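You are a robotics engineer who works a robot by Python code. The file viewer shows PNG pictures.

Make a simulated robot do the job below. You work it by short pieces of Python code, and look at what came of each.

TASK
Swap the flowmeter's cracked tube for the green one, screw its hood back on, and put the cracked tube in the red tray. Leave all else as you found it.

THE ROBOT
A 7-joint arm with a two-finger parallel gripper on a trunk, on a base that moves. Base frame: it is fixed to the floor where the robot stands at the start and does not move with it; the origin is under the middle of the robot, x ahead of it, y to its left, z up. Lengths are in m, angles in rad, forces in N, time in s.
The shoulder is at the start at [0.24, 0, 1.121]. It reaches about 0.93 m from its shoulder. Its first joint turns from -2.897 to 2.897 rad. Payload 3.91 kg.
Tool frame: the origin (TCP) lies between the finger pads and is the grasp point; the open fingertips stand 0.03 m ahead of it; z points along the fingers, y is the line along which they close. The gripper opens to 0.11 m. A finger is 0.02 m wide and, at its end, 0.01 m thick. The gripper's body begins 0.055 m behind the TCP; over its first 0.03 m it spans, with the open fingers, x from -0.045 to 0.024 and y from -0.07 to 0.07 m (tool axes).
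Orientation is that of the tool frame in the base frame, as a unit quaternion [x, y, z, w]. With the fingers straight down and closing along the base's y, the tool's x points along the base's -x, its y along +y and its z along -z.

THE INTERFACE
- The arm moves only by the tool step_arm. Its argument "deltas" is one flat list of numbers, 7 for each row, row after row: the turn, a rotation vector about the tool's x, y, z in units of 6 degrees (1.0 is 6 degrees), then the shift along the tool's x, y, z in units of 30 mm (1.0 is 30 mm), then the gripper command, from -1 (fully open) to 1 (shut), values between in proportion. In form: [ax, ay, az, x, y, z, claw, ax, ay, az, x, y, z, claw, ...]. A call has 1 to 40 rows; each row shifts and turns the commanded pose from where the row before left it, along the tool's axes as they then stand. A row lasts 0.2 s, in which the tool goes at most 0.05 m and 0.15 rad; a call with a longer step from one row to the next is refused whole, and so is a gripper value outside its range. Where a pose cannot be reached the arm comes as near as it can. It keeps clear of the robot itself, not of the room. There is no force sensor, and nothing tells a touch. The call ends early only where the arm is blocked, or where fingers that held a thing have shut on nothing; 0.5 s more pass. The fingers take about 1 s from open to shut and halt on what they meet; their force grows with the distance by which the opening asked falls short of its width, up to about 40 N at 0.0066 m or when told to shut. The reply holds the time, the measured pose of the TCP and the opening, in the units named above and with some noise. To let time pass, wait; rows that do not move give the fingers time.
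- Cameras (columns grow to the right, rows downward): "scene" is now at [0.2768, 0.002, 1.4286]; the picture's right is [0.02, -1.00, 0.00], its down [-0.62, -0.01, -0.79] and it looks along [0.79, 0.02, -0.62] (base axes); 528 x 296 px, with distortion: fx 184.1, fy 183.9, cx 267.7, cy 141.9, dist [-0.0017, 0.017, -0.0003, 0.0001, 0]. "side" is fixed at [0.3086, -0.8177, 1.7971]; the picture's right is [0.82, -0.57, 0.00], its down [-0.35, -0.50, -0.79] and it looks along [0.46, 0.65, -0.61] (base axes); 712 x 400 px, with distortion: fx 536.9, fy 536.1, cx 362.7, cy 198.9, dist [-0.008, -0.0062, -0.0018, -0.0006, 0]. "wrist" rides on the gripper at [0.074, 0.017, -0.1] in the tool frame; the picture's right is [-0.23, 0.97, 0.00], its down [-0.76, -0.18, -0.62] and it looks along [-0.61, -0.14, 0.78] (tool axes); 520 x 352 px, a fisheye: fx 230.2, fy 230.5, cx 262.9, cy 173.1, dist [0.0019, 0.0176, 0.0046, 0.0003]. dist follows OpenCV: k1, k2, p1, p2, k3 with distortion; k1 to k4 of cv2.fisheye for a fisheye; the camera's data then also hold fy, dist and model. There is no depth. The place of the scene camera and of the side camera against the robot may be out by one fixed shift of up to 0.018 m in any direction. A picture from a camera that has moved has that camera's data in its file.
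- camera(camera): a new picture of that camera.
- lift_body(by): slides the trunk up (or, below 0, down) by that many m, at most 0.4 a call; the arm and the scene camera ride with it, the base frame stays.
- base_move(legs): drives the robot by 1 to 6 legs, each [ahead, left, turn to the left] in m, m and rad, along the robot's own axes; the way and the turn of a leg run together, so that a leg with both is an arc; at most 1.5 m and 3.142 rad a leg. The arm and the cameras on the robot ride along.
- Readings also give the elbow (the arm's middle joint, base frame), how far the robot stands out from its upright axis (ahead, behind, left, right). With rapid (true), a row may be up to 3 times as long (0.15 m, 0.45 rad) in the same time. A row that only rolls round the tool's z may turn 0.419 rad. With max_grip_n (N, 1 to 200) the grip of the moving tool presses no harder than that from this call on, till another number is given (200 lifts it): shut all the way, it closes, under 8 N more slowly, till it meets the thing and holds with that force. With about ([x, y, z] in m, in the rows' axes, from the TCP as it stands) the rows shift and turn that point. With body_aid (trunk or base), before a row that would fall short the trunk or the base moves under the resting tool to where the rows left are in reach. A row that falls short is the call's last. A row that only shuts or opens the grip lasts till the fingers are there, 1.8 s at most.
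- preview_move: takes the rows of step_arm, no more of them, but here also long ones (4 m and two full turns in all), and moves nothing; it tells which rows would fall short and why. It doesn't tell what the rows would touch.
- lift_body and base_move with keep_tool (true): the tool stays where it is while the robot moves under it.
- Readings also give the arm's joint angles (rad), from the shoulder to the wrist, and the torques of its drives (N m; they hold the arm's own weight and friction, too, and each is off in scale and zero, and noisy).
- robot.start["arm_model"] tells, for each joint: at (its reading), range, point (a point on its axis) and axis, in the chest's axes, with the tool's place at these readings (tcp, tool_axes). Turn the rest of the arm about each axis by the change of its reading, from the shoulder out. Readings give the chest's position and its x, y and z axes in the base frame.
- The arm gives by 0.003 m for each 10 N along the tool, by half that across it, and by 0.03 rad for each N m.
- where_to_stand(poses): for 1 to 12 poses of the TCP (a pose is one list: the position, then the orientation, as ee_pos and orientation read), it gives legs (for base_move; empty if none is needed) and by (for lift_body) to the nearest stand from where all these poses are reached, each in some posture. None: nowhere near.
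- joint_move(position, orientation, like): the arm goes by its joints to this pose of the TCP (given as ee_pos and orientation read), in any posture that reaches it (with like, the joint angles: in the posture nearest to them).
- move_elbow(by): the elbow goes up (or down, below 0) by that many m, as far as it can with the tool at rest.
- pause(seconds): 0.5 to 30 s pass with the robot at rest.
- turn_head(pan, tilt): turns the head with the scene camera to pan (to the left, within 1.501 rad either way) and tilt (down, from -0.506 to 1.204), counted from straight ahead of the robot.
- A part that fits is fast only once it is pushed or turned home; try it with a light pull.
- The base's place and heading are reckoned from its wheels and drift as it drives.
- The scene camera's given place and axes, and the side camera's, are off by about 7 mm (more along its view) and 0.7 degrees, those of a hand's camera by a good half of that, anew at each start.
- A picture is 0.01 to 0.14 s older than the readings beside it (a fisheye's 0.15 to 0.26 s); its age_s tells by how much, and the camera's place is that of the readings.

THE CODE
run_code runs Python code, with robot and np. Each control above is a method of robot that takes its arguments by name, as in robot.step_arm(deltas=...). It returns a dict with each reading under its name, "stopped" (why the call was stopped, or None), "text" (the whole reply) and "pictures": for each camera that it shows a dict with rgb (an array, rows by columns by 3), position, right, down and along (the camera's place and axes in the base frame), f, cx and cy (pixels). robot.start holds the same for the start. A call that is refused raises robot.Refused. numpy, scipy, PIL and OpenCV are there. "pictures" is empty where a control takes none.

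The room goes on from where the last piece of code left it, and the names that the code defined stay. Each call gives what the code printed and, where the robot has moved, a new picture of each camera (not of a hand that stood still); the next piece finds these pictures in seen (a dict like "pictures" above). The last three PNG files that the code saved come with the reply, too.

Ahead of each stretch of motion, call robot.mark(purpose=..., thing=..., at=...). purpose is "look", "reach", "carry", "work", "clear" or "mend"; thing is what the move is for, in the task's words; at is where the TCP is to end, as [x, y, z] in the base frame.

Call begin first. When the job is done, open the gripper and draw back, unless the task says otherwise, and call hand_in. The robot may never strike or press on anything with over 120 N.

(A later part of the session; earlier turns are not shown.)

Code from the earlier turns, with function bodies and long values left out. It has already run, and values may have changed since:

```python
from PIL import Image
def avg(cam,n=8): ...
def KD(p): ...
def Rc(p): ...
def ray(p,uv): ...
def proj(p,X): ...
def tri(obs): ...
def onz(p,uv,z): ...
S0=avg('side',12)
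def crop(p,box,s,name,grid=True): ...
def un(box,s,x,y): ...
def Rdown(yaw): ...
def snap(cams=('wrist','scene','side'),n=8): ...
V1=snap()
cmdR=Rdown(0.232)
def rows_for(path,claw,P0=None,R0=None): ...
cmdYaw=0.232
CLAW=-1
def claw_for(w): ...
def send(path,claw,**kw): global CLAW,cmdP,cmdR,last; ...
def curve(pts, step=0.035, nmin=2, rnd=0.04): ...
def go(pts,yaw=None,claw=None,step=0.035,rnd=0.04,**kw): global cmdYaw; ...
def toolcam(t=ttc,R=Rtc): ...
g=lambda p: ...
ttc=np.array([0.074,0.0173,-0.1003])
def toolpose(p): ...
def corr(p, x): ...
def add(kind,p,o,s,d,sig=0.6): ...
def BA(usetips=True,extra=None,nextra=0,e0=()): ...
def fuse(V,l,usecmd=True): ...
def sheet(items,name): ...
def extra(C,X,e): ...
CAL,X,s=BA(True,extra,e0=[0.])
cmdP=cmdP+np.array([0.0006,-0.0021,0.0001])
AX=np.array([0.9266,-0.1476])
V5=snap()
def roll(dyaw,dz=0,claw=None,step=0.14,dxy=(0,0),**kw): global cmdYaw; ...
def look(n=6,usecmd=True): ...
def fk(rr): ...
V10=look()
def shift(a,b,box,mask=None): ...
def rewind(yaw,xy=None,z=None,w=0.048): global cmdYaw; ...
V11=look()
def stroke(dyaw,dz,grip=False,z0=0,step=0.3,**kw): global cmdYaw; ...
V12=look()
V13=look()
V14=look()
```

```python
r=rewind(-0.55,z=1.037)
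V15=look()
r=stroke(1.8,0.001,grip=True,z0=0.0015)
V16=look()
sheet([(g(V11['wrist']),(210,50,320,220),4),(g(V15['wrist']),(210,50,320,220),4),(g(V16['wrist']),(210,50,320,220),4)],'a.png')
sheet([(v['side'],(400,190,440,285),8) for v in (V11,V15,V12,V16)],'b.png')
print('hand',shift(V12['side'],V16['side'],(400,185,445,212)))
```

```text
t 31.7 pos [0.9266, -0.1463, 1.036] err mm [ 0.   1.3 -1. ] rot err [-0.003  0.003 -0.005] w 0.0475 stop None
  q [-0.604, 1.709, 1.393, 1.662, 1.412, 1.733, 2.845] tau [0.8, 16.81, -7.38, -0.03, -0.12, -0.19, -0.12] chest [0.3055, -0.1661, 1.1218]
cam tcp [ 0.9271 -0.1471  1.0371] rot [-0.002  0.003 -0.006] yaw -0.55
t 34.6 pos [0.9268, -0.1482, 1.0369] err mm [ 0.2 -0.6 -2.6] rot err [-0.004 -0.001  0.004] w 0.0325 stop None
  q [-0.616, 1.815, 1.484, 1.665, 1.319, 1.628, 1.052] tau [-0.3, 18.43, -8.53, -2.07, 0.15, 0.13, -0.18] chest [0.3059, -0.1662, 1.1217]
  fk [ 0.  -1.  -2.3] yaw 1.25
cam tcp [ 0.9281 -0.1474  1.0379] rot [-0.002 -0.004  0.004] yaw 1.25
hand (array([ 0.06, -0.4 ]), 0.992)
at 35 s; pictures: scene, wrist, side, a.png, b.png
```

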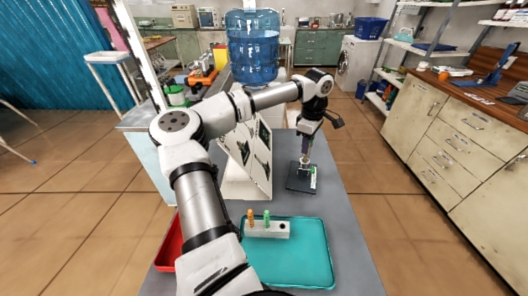

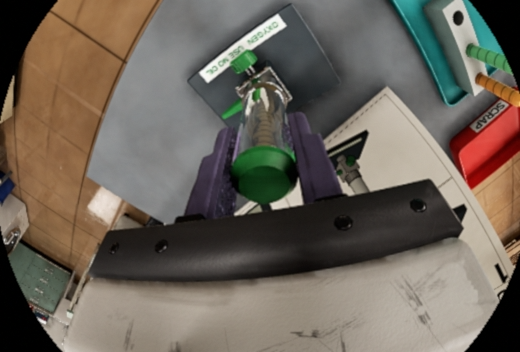

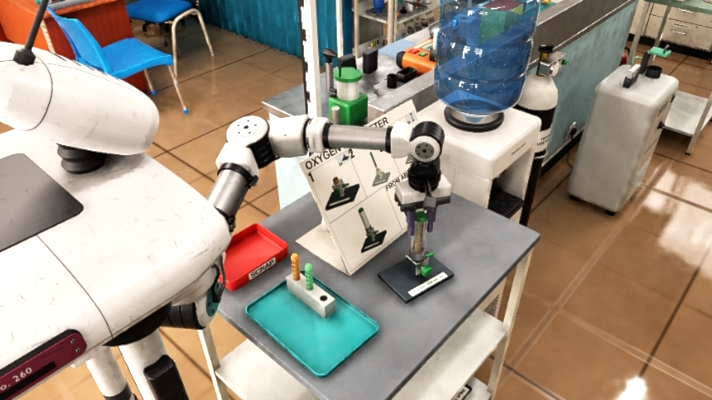

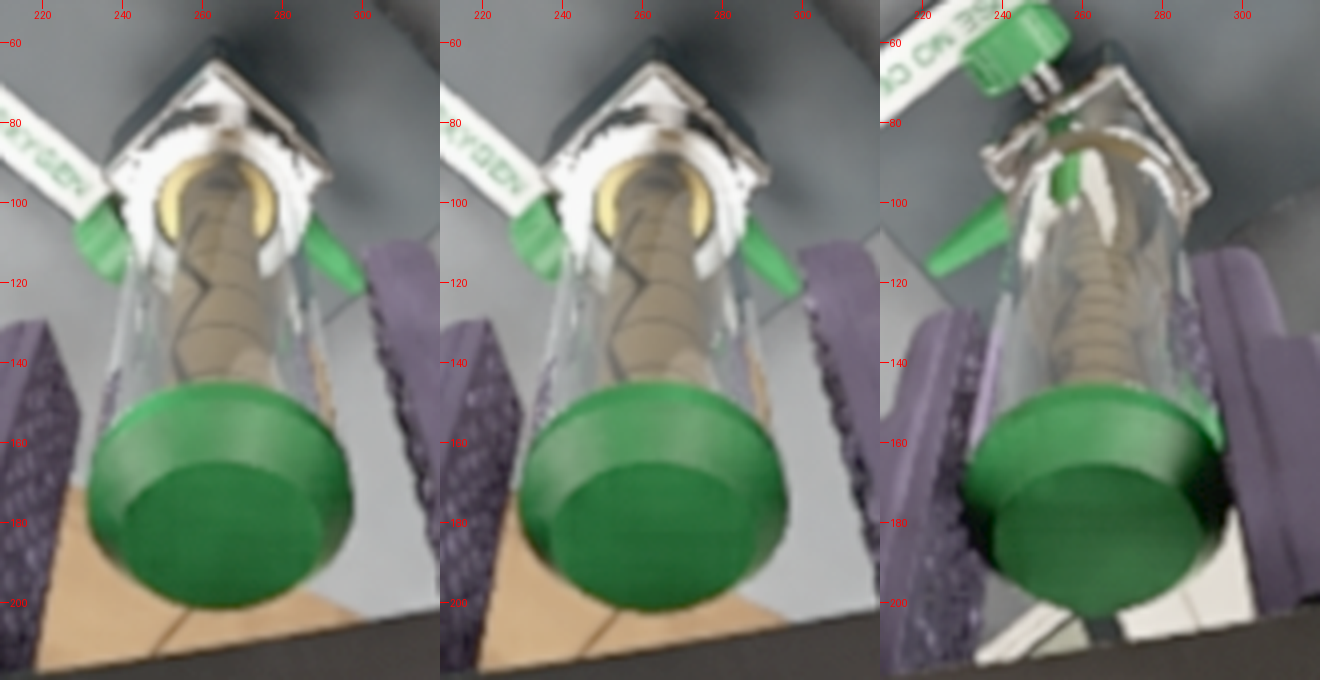

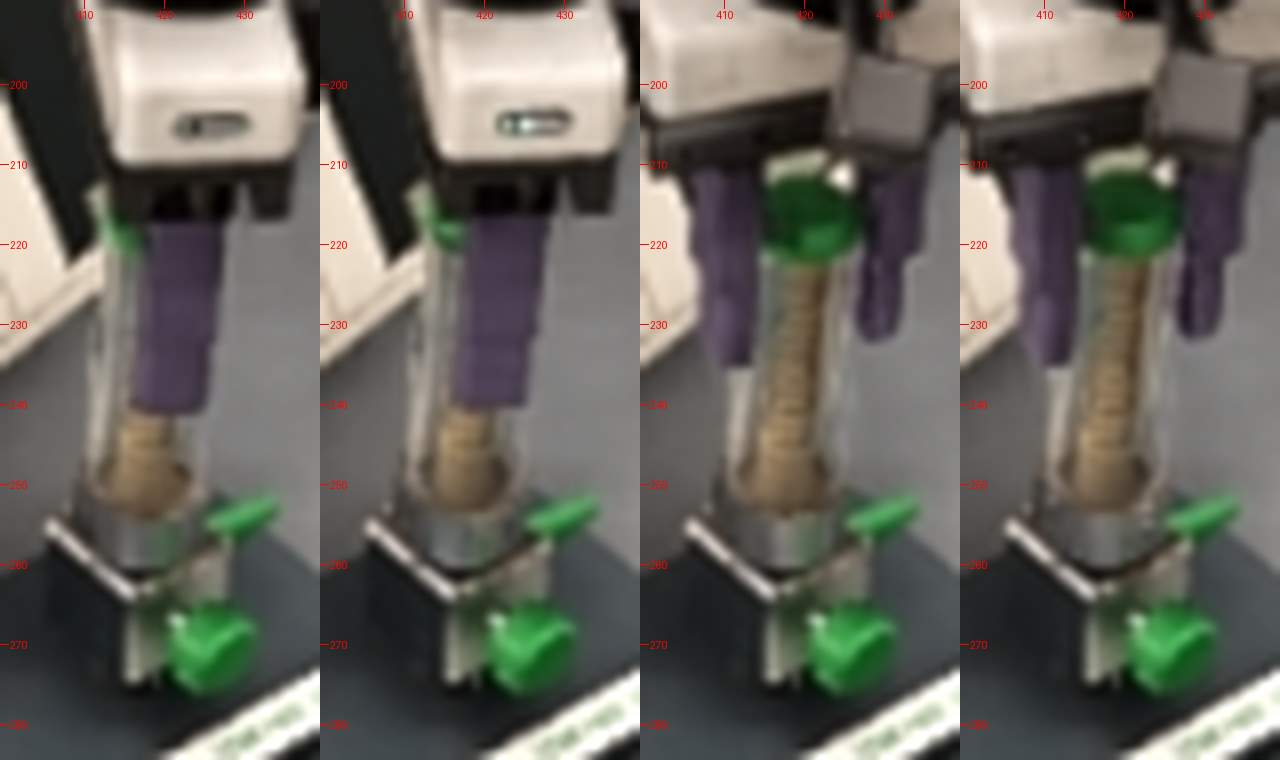

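```python
r=stroke(1.95,0.0005)
V17=look()
sh=shift(V13['side'],V17['side'],(405,185,445,212));print('hand',sh)
if sh[0][1]>-0.8 and r['ee_pos'][2]-cmdP[2]<-0.0018:
    r=stroke(2.05,0.0005)
    V18=look()
    print('hand',shift(V14['side'],V18['side'],(404,185,430,215)))
```

```text
t 36.6 pos [0.9284, -0.1456, 1.037] err mm [ 1.8  2.  -3. ] rot err [ 0.002 -0.002  0.006] w 0.0325 stop None
  q [-0.62, 1.892, 1.552, 1.662, 1.253, 1.559, -0.874] tau [0.01, 17.97, -7.95, -0.48, -0.81, 0.59, -0.15] chest [0.3076, -0.1669, 1.1216]
  fk [ 2.4 -0.2 -2.4] yaw 3.2
cam tcp [ 0.9273 -0.1467  1.0376] rot [ 0.001 -0.001  0.006] yaw 3.2
hand (array([ 0.05, -0.43]), 0.997)
t 38.3 pos [0.9269, -0.1461, 1.0382] err mm [ 0.3  1.5 -2.3] rot err [ 0.001  0.002 -0.002] w 0.0325 stop None
  q [-0.62, 1.974, 1.627, 1.658, 1.171, 1.487, -2.885] tau [1.13, 18.08, -8.75, -2.64, 0.04, -0.4, -0.08] chest [0.3064, -0.1661, 1.1213]
  fk [ 1.   2.  -2.2] yaw 5.25
cam tcp [ 0.9274 -0.1464  1.0384] rot [-0.001  0.003 -0.004] yaw 5.25
hand (array([ 0.02, -0.44]), 0.995)
at 38 s; pictures: scene, wrist, side
```

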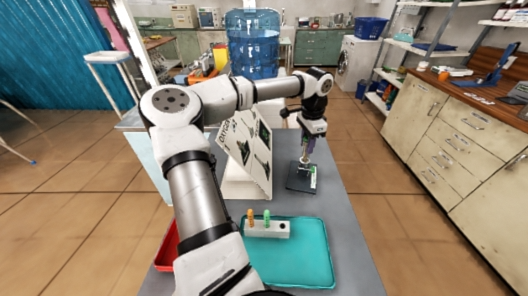

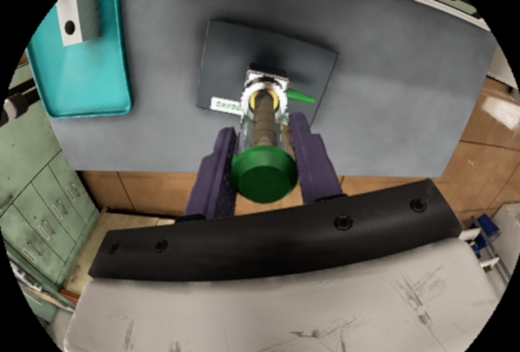

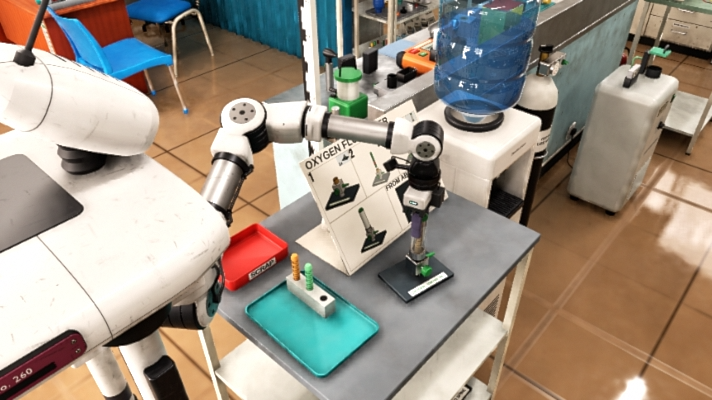

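```python
r=rewind(-0.55,z=1.0382)
V19=look()
r=stroke(1.8,0.001,grip=True,z0=0.002)
V20=look()
sheet([(g(V11['wrist']),(210,50,320,220),4),(g(V19['wrist']),(210,50,320,220),4),(g(V20['wrist']),(210,50,320,220),4)],'a.png')
sheet([(v['side'],(400,190,440,285),8) for v in (V15,V19,V16,V20)],'b.png')
print('hand',shift(V16['side'],V20['side'],(400,185,445,212)))
```

```text
t 42.5 pos [0.9266, -0.1464, 1.0383] err mm [0.  1.2 0.1] rot err [-0.002  0.001  0.001] w 0.0483 stop None
  q [-0.604, 1.71, 1.386, 1.662, 1.412, 1.738, 2.838] tau [0.75, 16.55, -7.48, -0.01, -0.07, -0.15, -0.09] chest [0.3062, -0.1661, 1.121]
cam tcp [ 0.9282 -0.1467  1.0385] rot [-0.003 -0.002  0.   ] yaw -0.55
t 45.4 pos [0.9273, -0.1472, 1.0406] err mm [ 0.7  0.4 -0.6] rot err [-0.006 -0.002  0.003] w 0.0323 stop None
  q [-0.62, 1.817, 1.473, 1.662, 1.314, 1.635, 1.059] tau [0.04, 16.46, -7.18, -1.0, 0.11, 0.09, -0.09] chest [0.3063, -0.1661, 1.1211]
  fk [0.3 0.4 0.7] yaw 1.25
cam tcp [ 0.9271 -0.1456  1.042 ] rot [-0.007 -0.003  0.002] yaw 1.25
hand (array([-0.29, -1.91]), 0.981)
at 45 s; pictures: scene, wrist, side, a.png, b.png
```

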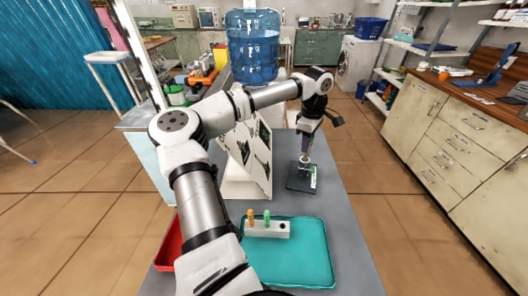

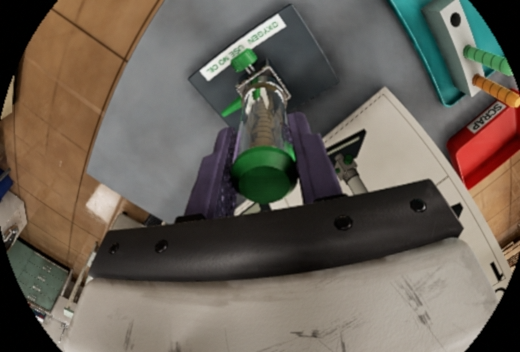

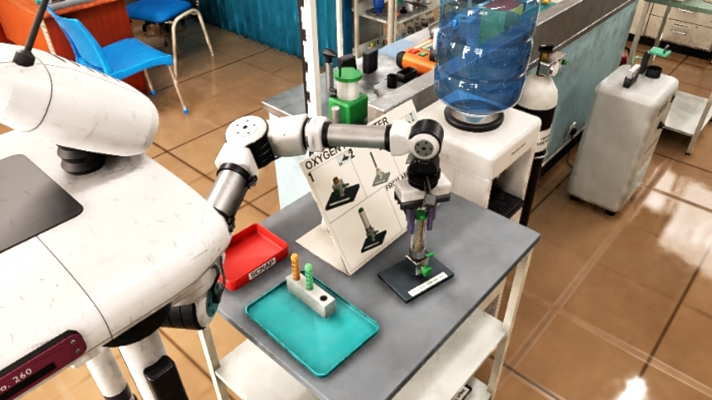

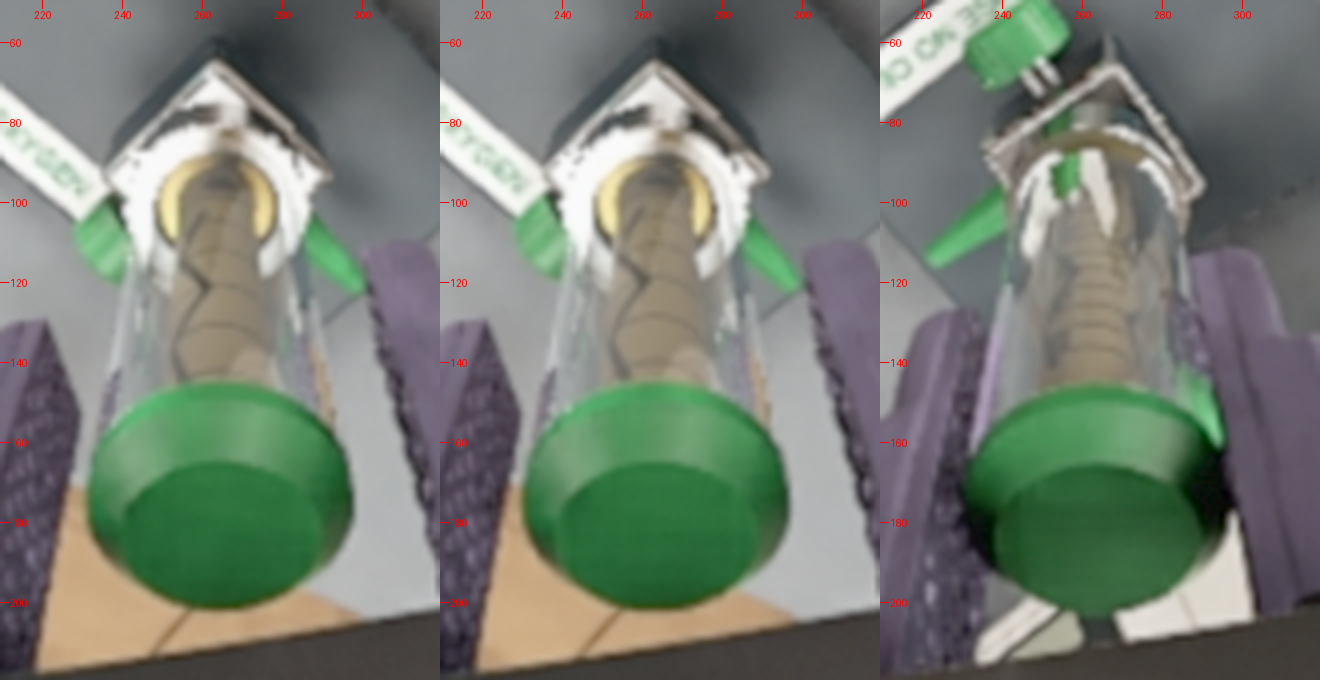

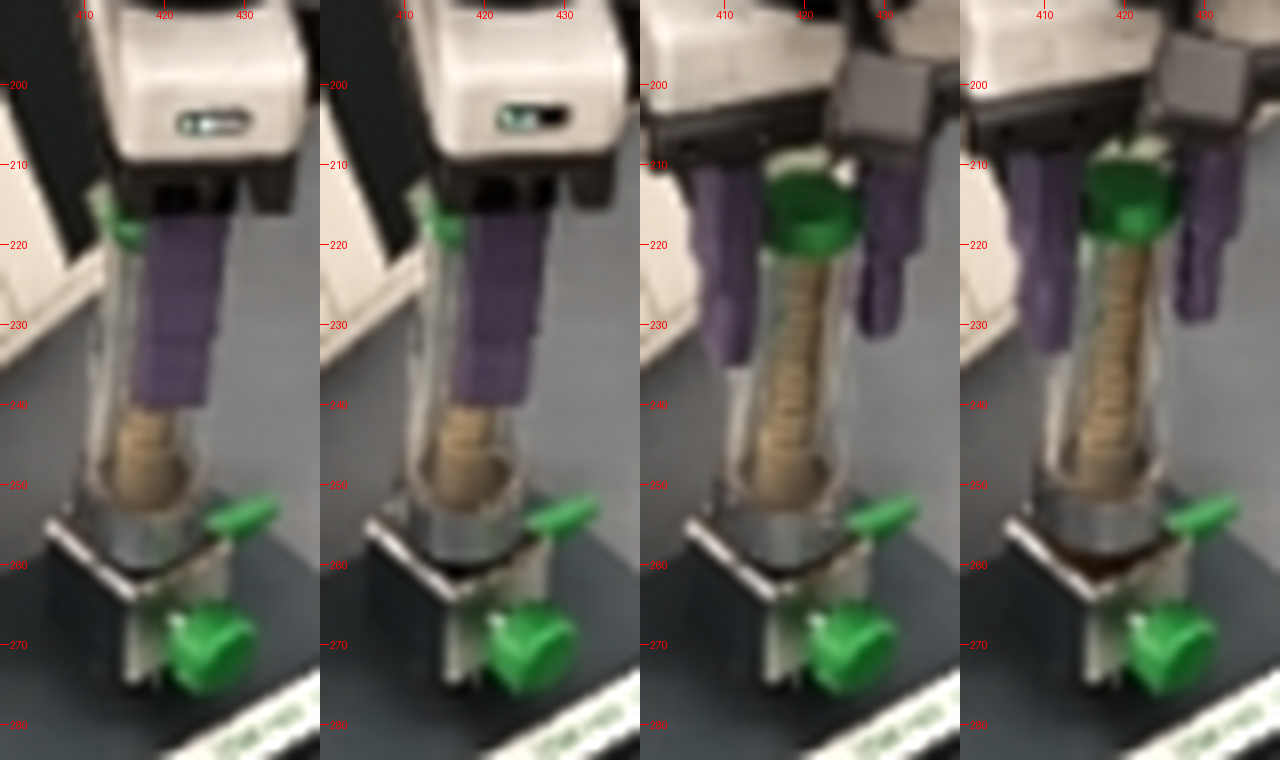

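```python
PARK=np.array([0.79,-0.235])
robot.mark(purpose="carry",thing="flowmeter's hood",at=[*PARK,0.962])
def go(pts,yaw=None,claw=None,step=0.035,rnd=0.04,settle=0,yawspan=(0,1),**kw):
    global cmdYaw
    yaw=cmdYaw if yaw is None else yaw; claw=CLAW if claw is None else claw
    Pp,f=curve([cmdP]+list(pts),step,int(np.ceil(abs(yaw-cmdYaw)/0.14/(yawspan[1]-yawspan[0])))+1,rnd)
    f=np.clip((f-yawspan[0])/(yawspan[1]-yawspan[0]),0,1)
    path=[(p,Rdown(cmdYaw+(yaw-cmdYaw)*t)) for p,t in zip(Pp,f)]
    path+=[path[-1]]*settle
    r=send(path,claw,**kw); cmdYaw=yaw; return r
r=go([[*AX,1.165]],step=0.018,settle=1)
V21=look()
sheet([(g(V21['wrist']),(180,0,350,220),4),(V21['side'],(380,140,460,305),6)],'a.png')
sheet([(V21['scene'],(285,80,335,200),9),(V21['side'],(400,195,440,280),12)],'b.png')
```

```text
t 47.3 pos [0.9272, -0.1469, 1.1655] err mm [0.6 0.7 0.5] rot err [-0.    -0.003  0.001] w 0.0317 stop None
  q [-0.572, 1.974, 1.34, 1.478, 1.182, 1.817, 1.121] tau [1.72, 16.65, -6.35, -1.7, -0.09, -0.28, -0.1] chest [0.3062, -0.1661, 1.121]
cam tcp [ 0.9266 -0.1467  1.1673] rot [ 0.002 -0.002  0.002] yaw 1.25
at 47 s; pictures: scene, wrist, side, a.png, b.png
```

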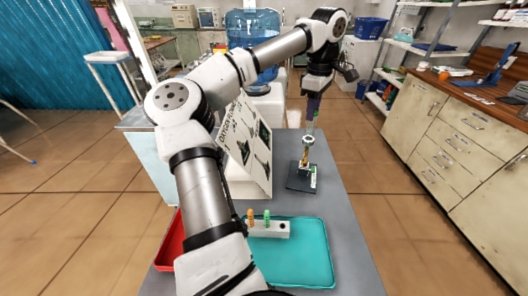

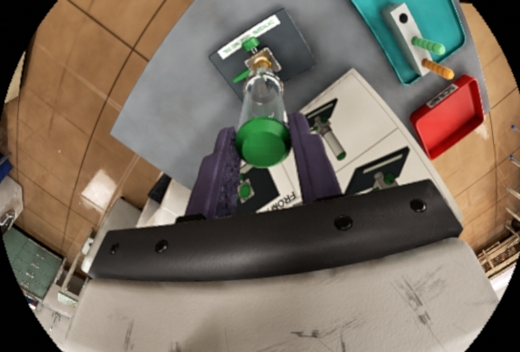

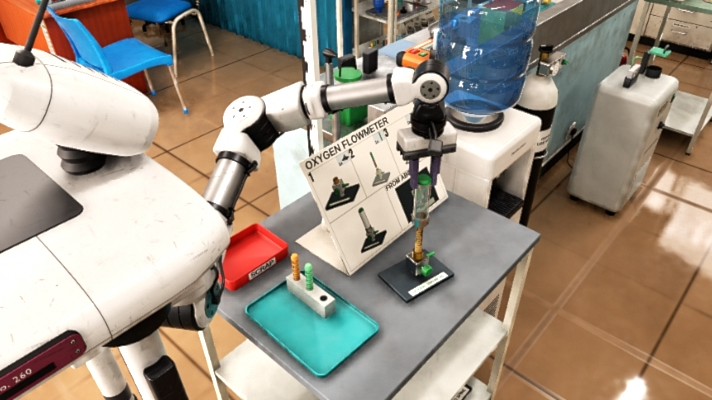

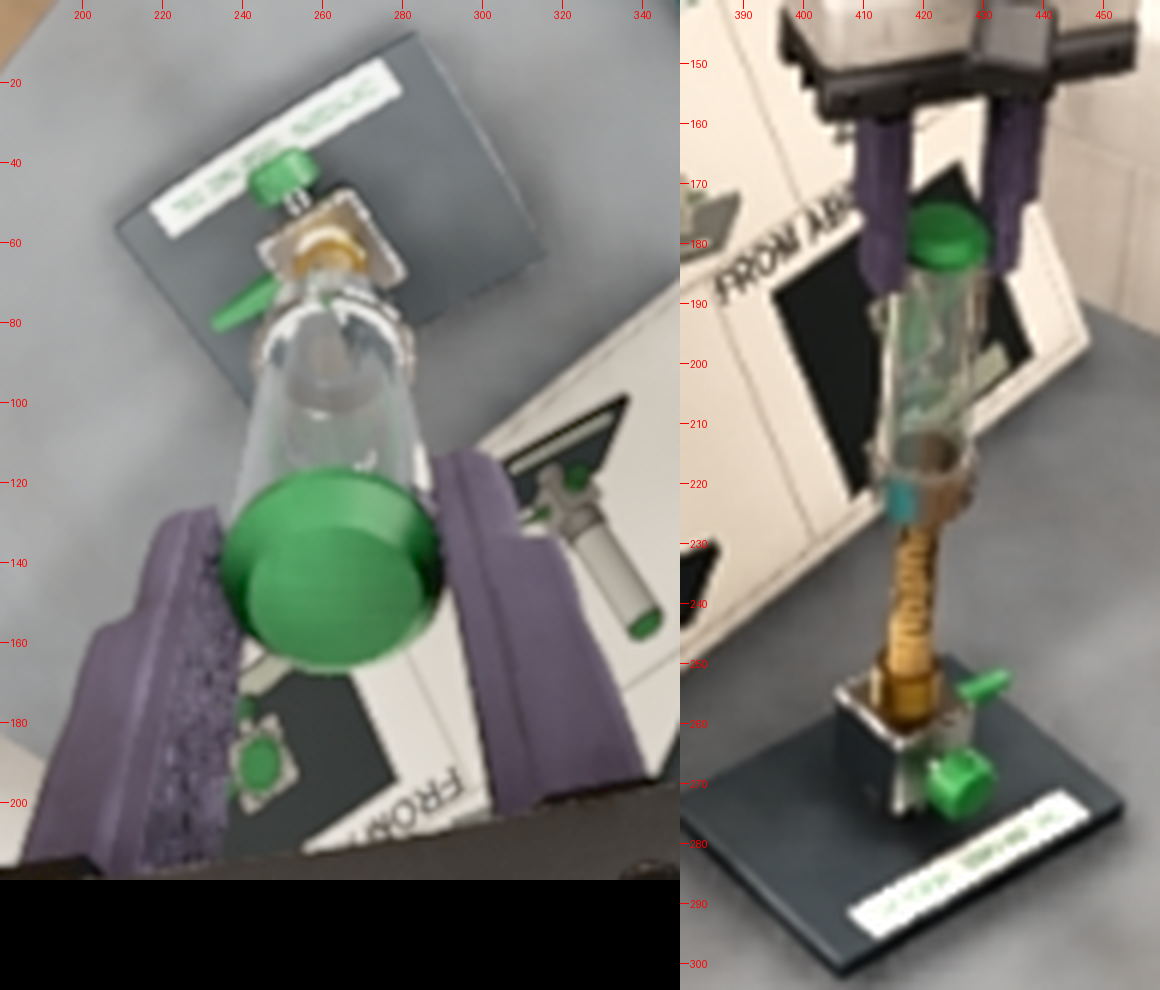

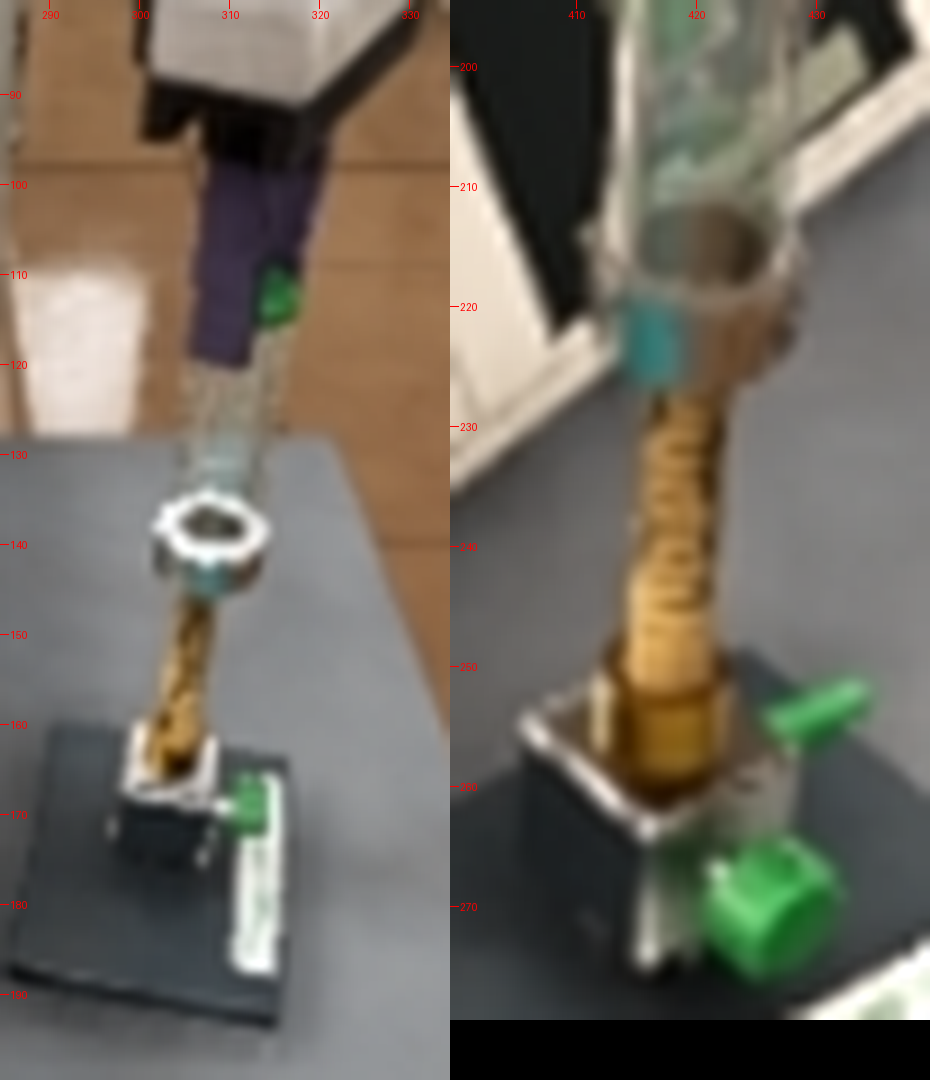

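```python
print('plate',shift(V1['side'],V21['side'],(400,275,450,300)),shift(V20['side'],V21['side'],(375,265,400,290)),shift(V20['side'],V21['side'],(430,262,458,290)))
Sc=corr(S0,CAL['s']);Cc=corr(V21['scene'],CAL['c'])
def zax(p,uv,xy=None):
    xy=AX if xy is None else np.array(xy)
    o,d=ray(p,uv);t=(xy-o[:2])@d[:2]/(d[:2]@d[:2]);return (o+t*d).round(4)
print('top now',zax(Sc,un((380,140),6,947-680,224)),'top seated',zax(Sc,un((370,195),9,455,193)))
Tc=corr(toolcam(ttc),CAL['w'])
print('in hand now',zax(Tc,un((180,0),4,335,596),(0,0)),'before',zax(Tc,un((180,0),4,339,733),(0,0)))
def circ(c,r,n=60): a=np.linspace(0,2*np.pi,n);return np.array(c)+np.c_[r*np.cos(a),r*np.sin(a),0*a]
def over(p,pc,box,s,curves,gam=False):
    import io
    from PIL import ImageDraw
    buf=io.BytesIO();buf.name='x.bmp';im=crop(g(p) if gam else p,box,s,buf);d=ImageDraw.Draw(im)
    for cv,col in curves:
        for u in (proj(pc,cv)-box[:2]+.5)*s: d.ellipse([u[0]-1,u[1]-1,u[0]+.5,u[1]+.5],fill=col)
    return im
def hcat(ims,name):
    o=Image.new('RGB',(sum(i.width for i in ims),max(i.height for i in ims)));x=0
    for i in ims:o.paste(i,(x,0));x+=i.width
    o.save(name)
def hoodc(z,xy=AX): return [(circ([*xy,z],.012),'red'),(circ([*xy,z-.007],.0165),'red'),(circ([*xy,z-.102],.019),'blue'),(circ([*xy,z-.118],.019),'blue')]
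hcat([over(S0,Sc,(400,165,440,280),9,hoodc(1.0513)),over(V20['side'],Sc,(400,165,440,280),9,hoodc(1.0575)),over(V21['side'],Sc,(400,165,440,280),9,hoodc(1.155)+[(circ([*AX,.9495],.012),'cyan'),(circ([*AX,.933],.012),'cyan')])],'a.png')
VV=snap(n=6)
print(shift(V21['side'],VV['side'],(415,170,432,188)))
crop(VV['wrist'],(225,40,305,175),8,'b.png')
```

```text
plate (array([ 0.14, -0.27]), 0.997) (array([0.88, 0.45]), 0.97) (array([ 0.24, -0.21]), 0.997)
top now [ 0.9278 -0.1488  1.1563] top seated [ 0.9266 -0.1476  1.0505]
in hand now [-0.      0.      0.0122] before [-0.0001  0.0004 -0.0175]
(array([-0.  ,  0.14]), 0.989)
at 47 s; pictures: a.png, b.png
```

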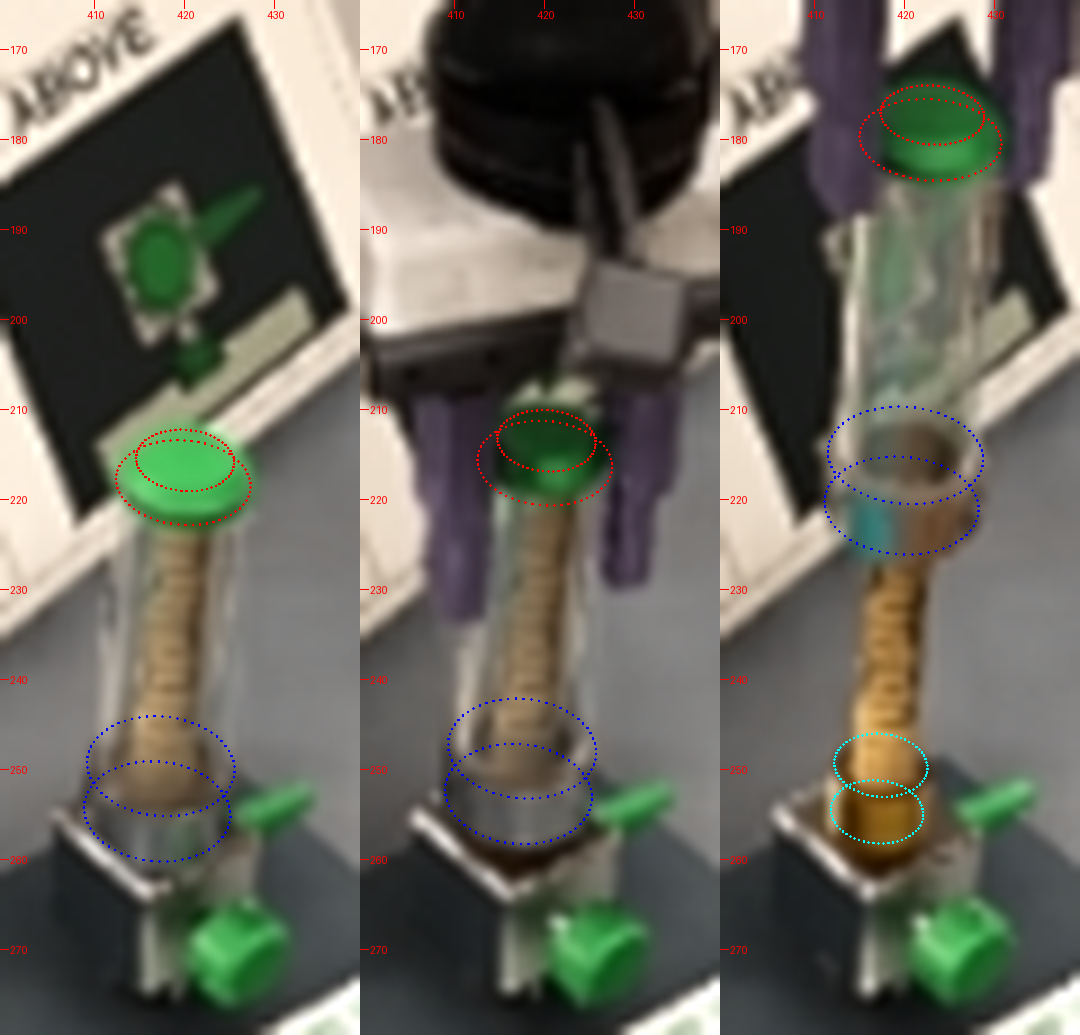

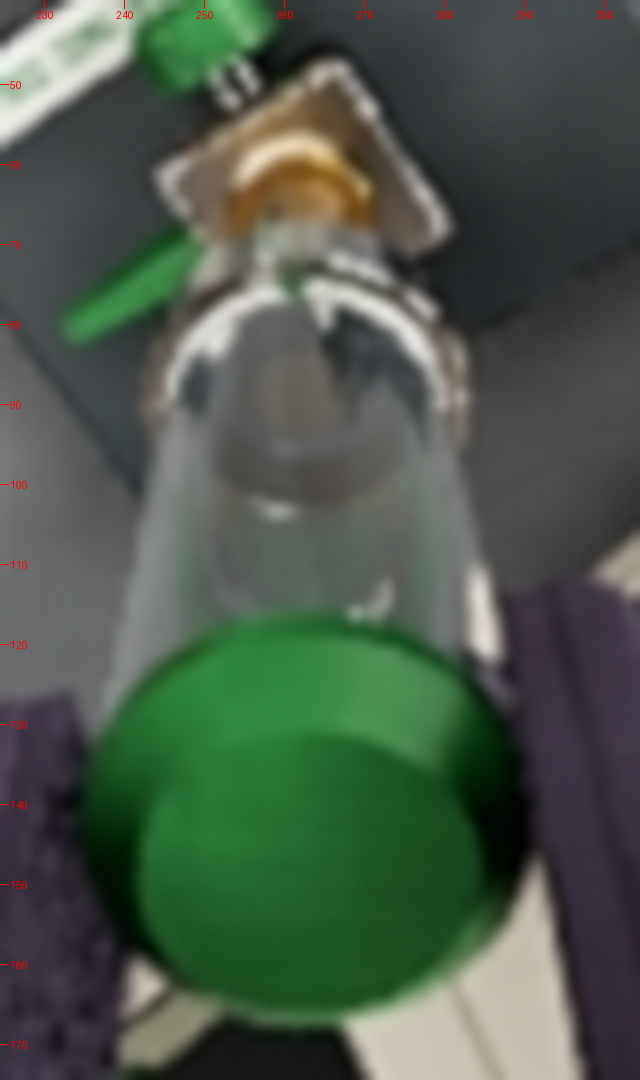

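```python
for v in (V5,V10,V18,V20,V21): print([shift(V1['side'],v['side'],b)[0] for b in [(373,265,398,290),(435,262,460,290),(395,283,420,306)]])
print('cap',shift(V21['wrist'],VV['wrist'],(238,112,288,172)))
r=go([[*AX,1.171]],step=0.003,settle=1)
V22=look()
sh=shift(VV['wrist'],V22['wrist'],(238,112,288,172));print('cap',sh)
sheet([(g(V22['wrist']),(180,0,350,220),4),(V22['side'],(380,140,460,305),6)],'a.png')
```

```text
[array([-0.48, -0.93]), array([0.01, 0.02]), array([ 0.03, -0.05])]
[array([-1.22, -1.65]), array([-0.01, -0.15]), array([ 0.08, -0.11])]
[array([-1.25, -1.63]), array([-0.01, -0.15]), array([ 0.05, -0.11])]
[array([-0.69, -1.11]), array([-0.02, -0.14]), array([ 0.01, -0.1 ])]
[array([ 0.08, -0.87]), array([ 0.16, -0.36]), array([ 0.32, -0.33])]
cap (array([-0.05, -0.  ]), 0.999)
t 48.5 pos [0.9255, -0.1469, 1.172] err mm [-1.1  0.7  1. ] rot err [ 0.001 -0.002  0.001] w 0.0317 stop None
  q [-0.572, 1.981, 1.335, 1.468, 1.176, 1.827, 1.126] tau [1.31, 16.98, -6.73, -2.16, -0.13, -0.2, -0.09] chest [0.3063, -0.166, 1.121]
cam tcp [ 0.9273 -0.1457  1.1717] rot [ 0.003 -0.003  0.001] yaw 1.25
cap (array([-0.13, -0.36]), 0.975)
at 49 s; pictures: scene, wrist, side, a.png
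```

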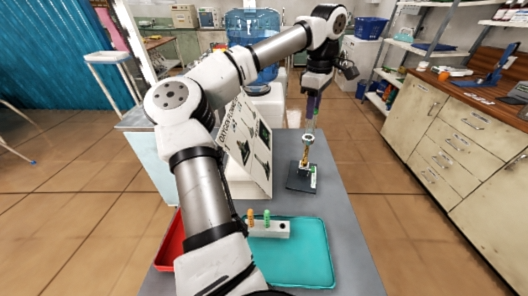

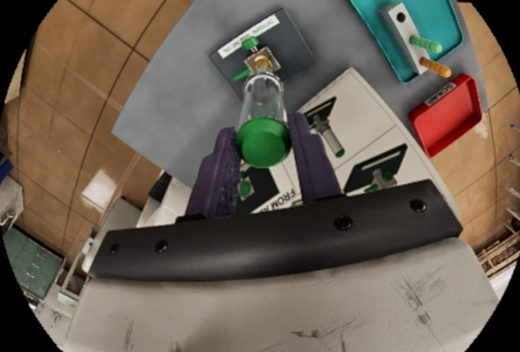

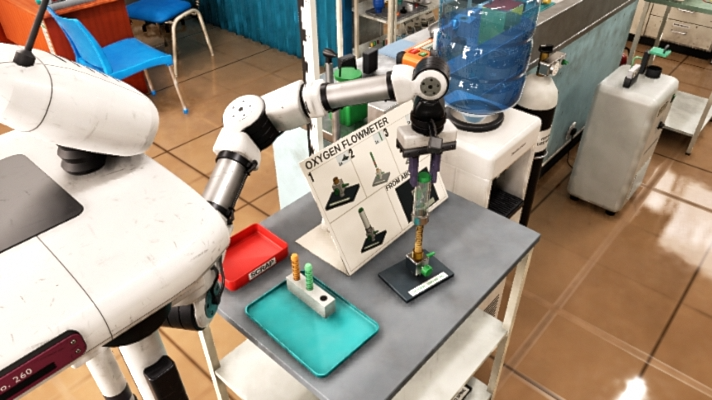

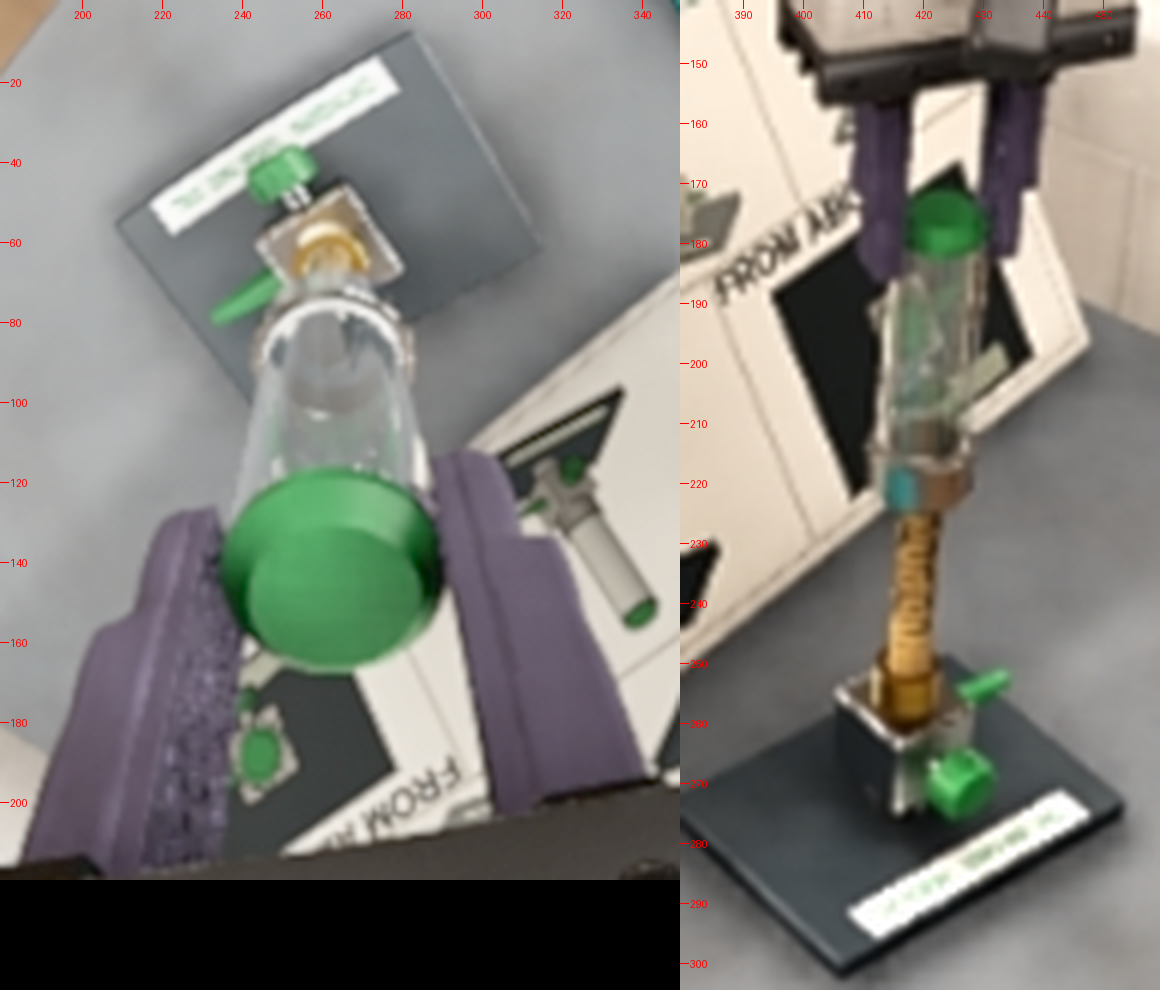

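```python
for uv in [(38,485),(570,955),(975,610),(430,213)]: print(onz(Sc,un((240,240),7,*uv),0.875))
for uv in [(192,1030),(812,1068),(738,648),(250,630)]: print(onz(corr(V1['scene'],CAL['c']),un((200,110),6,*uv),0.875))
print('rack foot',zax(Sc,un((240,240),7,598,547),X['Rnr'][:2]),'rack top',zax(Sc,un((240,240),7,595,461),X['Rnr'][:2]))
print('plate foot',zax(Sc,un((370,195),9,329,979),X['Pnr'][:2]),zax(Sc,un((370,195),9,328,958),X['Pnr'][:2]))
PARK=np.array([0.70,-0.175])
print(robot.preview_move(deltas=rows_for([([*AX,1.195],cmdR),([*PARK,1.1],Rdown(0.7)),([*PARK,0.99],Rdown(0.7))],1))['text'])
```

```text
[ 0.5411 -0.0135  0.875 ]
[ 0.5883 -0.2608  0.875 ]
[ 0.7557 -0.2285  0.875 ]
[0.7055 0.0202 0.875 ]
[ 0.5382 -0.0129  0.875 ]
[ 0.586 -0.257  0.875]
[ 0.7595 -0.2271  0.875 ]
[0.7086 0.0254 0.875 ]
rack foot [ 0.6775 -0.1329  0.8662] rack top [ 0.6784 -0.1333  0.9069]
plate foot [ 0.8534 -0.2024  0.8622] [ 0.853  -0.202   0.8701]
every row is in reach
at 49 s; pictures: scene, wrist, side
```

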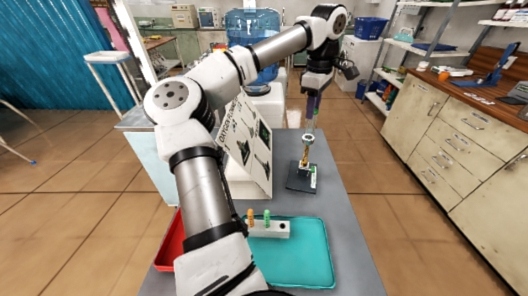

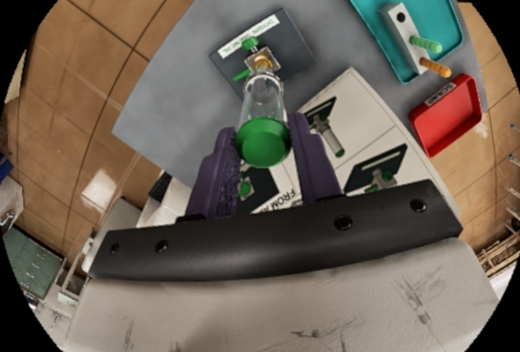

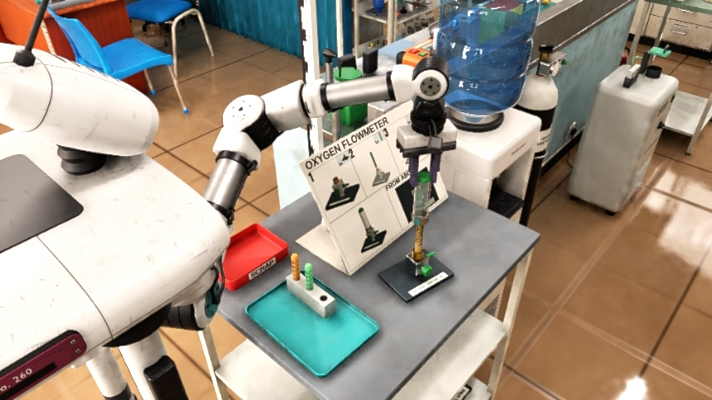

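```python
PARK=np.array([0.70,-0.183])
robot.mark(purpose="carry",thing="flowmeter's hood",at=[*PARK,0.993])
r=go([[*AX,1.205],[0.86,-0.158,1.195],[*PARK,1.09],[*PARK,1.003]],step=0.022,rnd=[0.02,0.03,0.06],settle=1)
V23=look()
print('cap',shift(V22['wrist'],V23['wrist'],(245,112,282,168)))
hcat([over(V23['side'],Sc,(310,240,380,345),9,hoodc(1.003-.0095,PARK)),over(V23['side'],Sc,(400,205,440,280),12,[(circ([*AX,.9495],.012),'cyan'),(circ([*AX,1.038],.007),'cyan')])],'a.png')
sheet([(g(V23['wrist']),(180,0,350,220),4),(V23['scene'],(260,130,340,280),6)],'b.png')
```

```text
t 52.5 pos [0.6998, -0.1829, 1.0023] err mm [-0.2  0.1 -0.7] rot err [ 0.001 -0.002  0.001] w 0.0317 stop None
  q [-0.916, 1.847, 1.365, 2.445, 1.241, 1.489, 0.578] tau [1.2, 11.3, -5.28, -1.56, -0.09, -0.31, -0.14] chest [0.3062, -0.166, 1.1211]
cam tcp [ 0.7004 -0.1819  1.0027] rot [ 0.002 -0.004 -0.   ] yaw 1.25
cap (array([-0.12,  0.49]), 0.721)
at 53 s; pictures: scene, wrist, side, a.png, b.png
```

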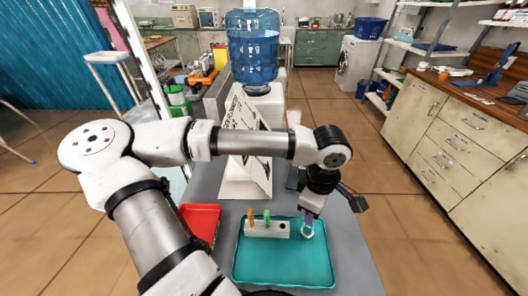

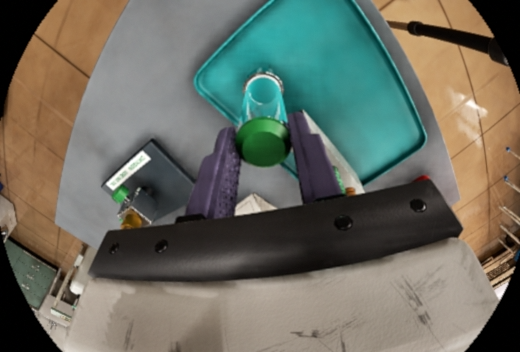

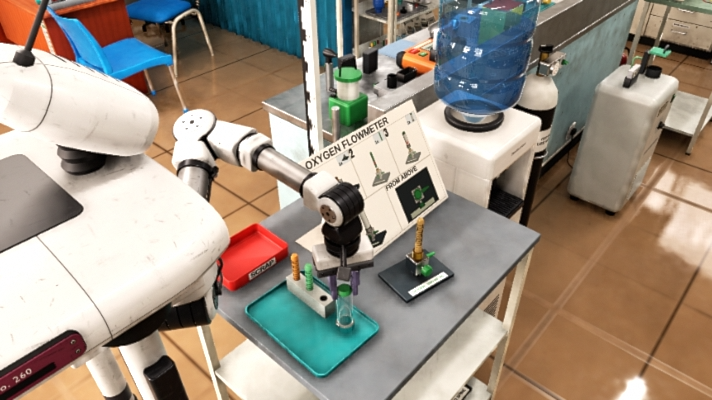

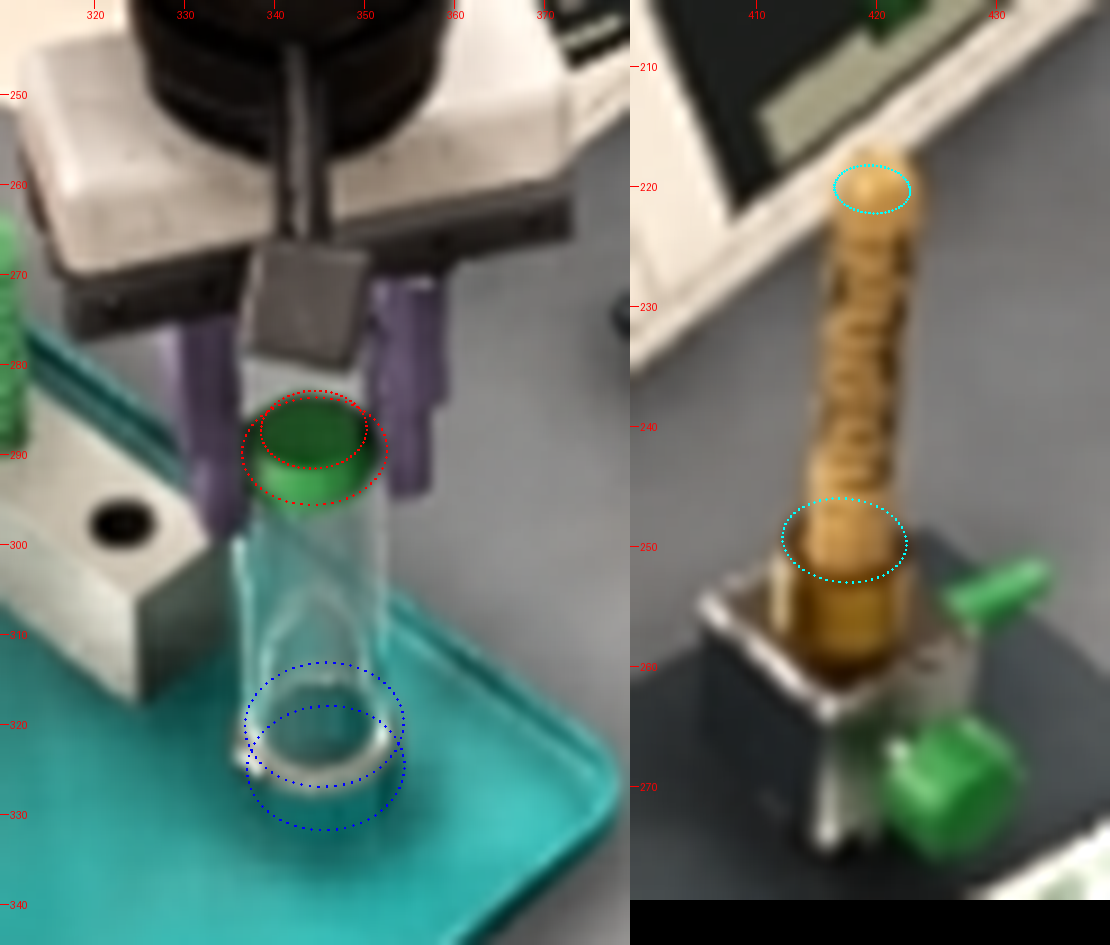

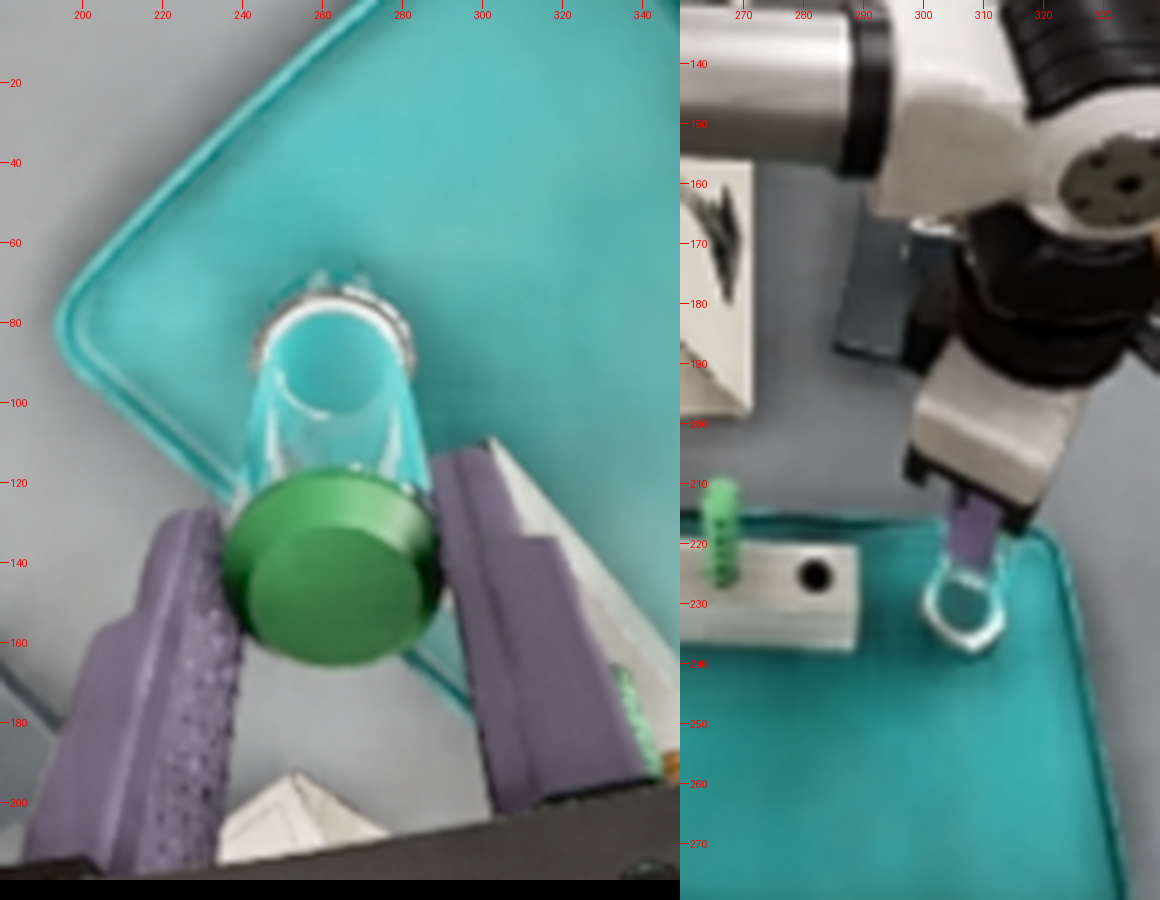

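```python
r=go([[*PARK,0.993]],step=0.004,settle=2)
V24=look()
print('hand',shift(V23['side'],V24['side'],(313,242,375,280)),proj(Sc,[*PARK,1.06])-proj(Sc,[*PARK,1.07]))
```

```text
t 53.8 pos [0.7008, -0.1819, 0.9953] err mm [0.8 1.1 2.3] rot err [ 0.001 -0.002  0.001] w 0.0317 stop None
  q [-0.913, 1.841, 1.384, 2.45, 1.258, 1.48, 0.574] tau [1.15, 10.93, -3.49, -0.81, -0.1, -0.42, -0.15] chest [0.306, -0.166, 1.1212]
cam tcp [ 0.7005 -0.1809  0.9967] rot [ 0.002 -0.002 -0.   ] yaw 1.25
hand (array([0.22, 2.43]), 0.989) [[0.13071551 3.68096299]]
at 54 s; pictures: scene, wrist, side
```

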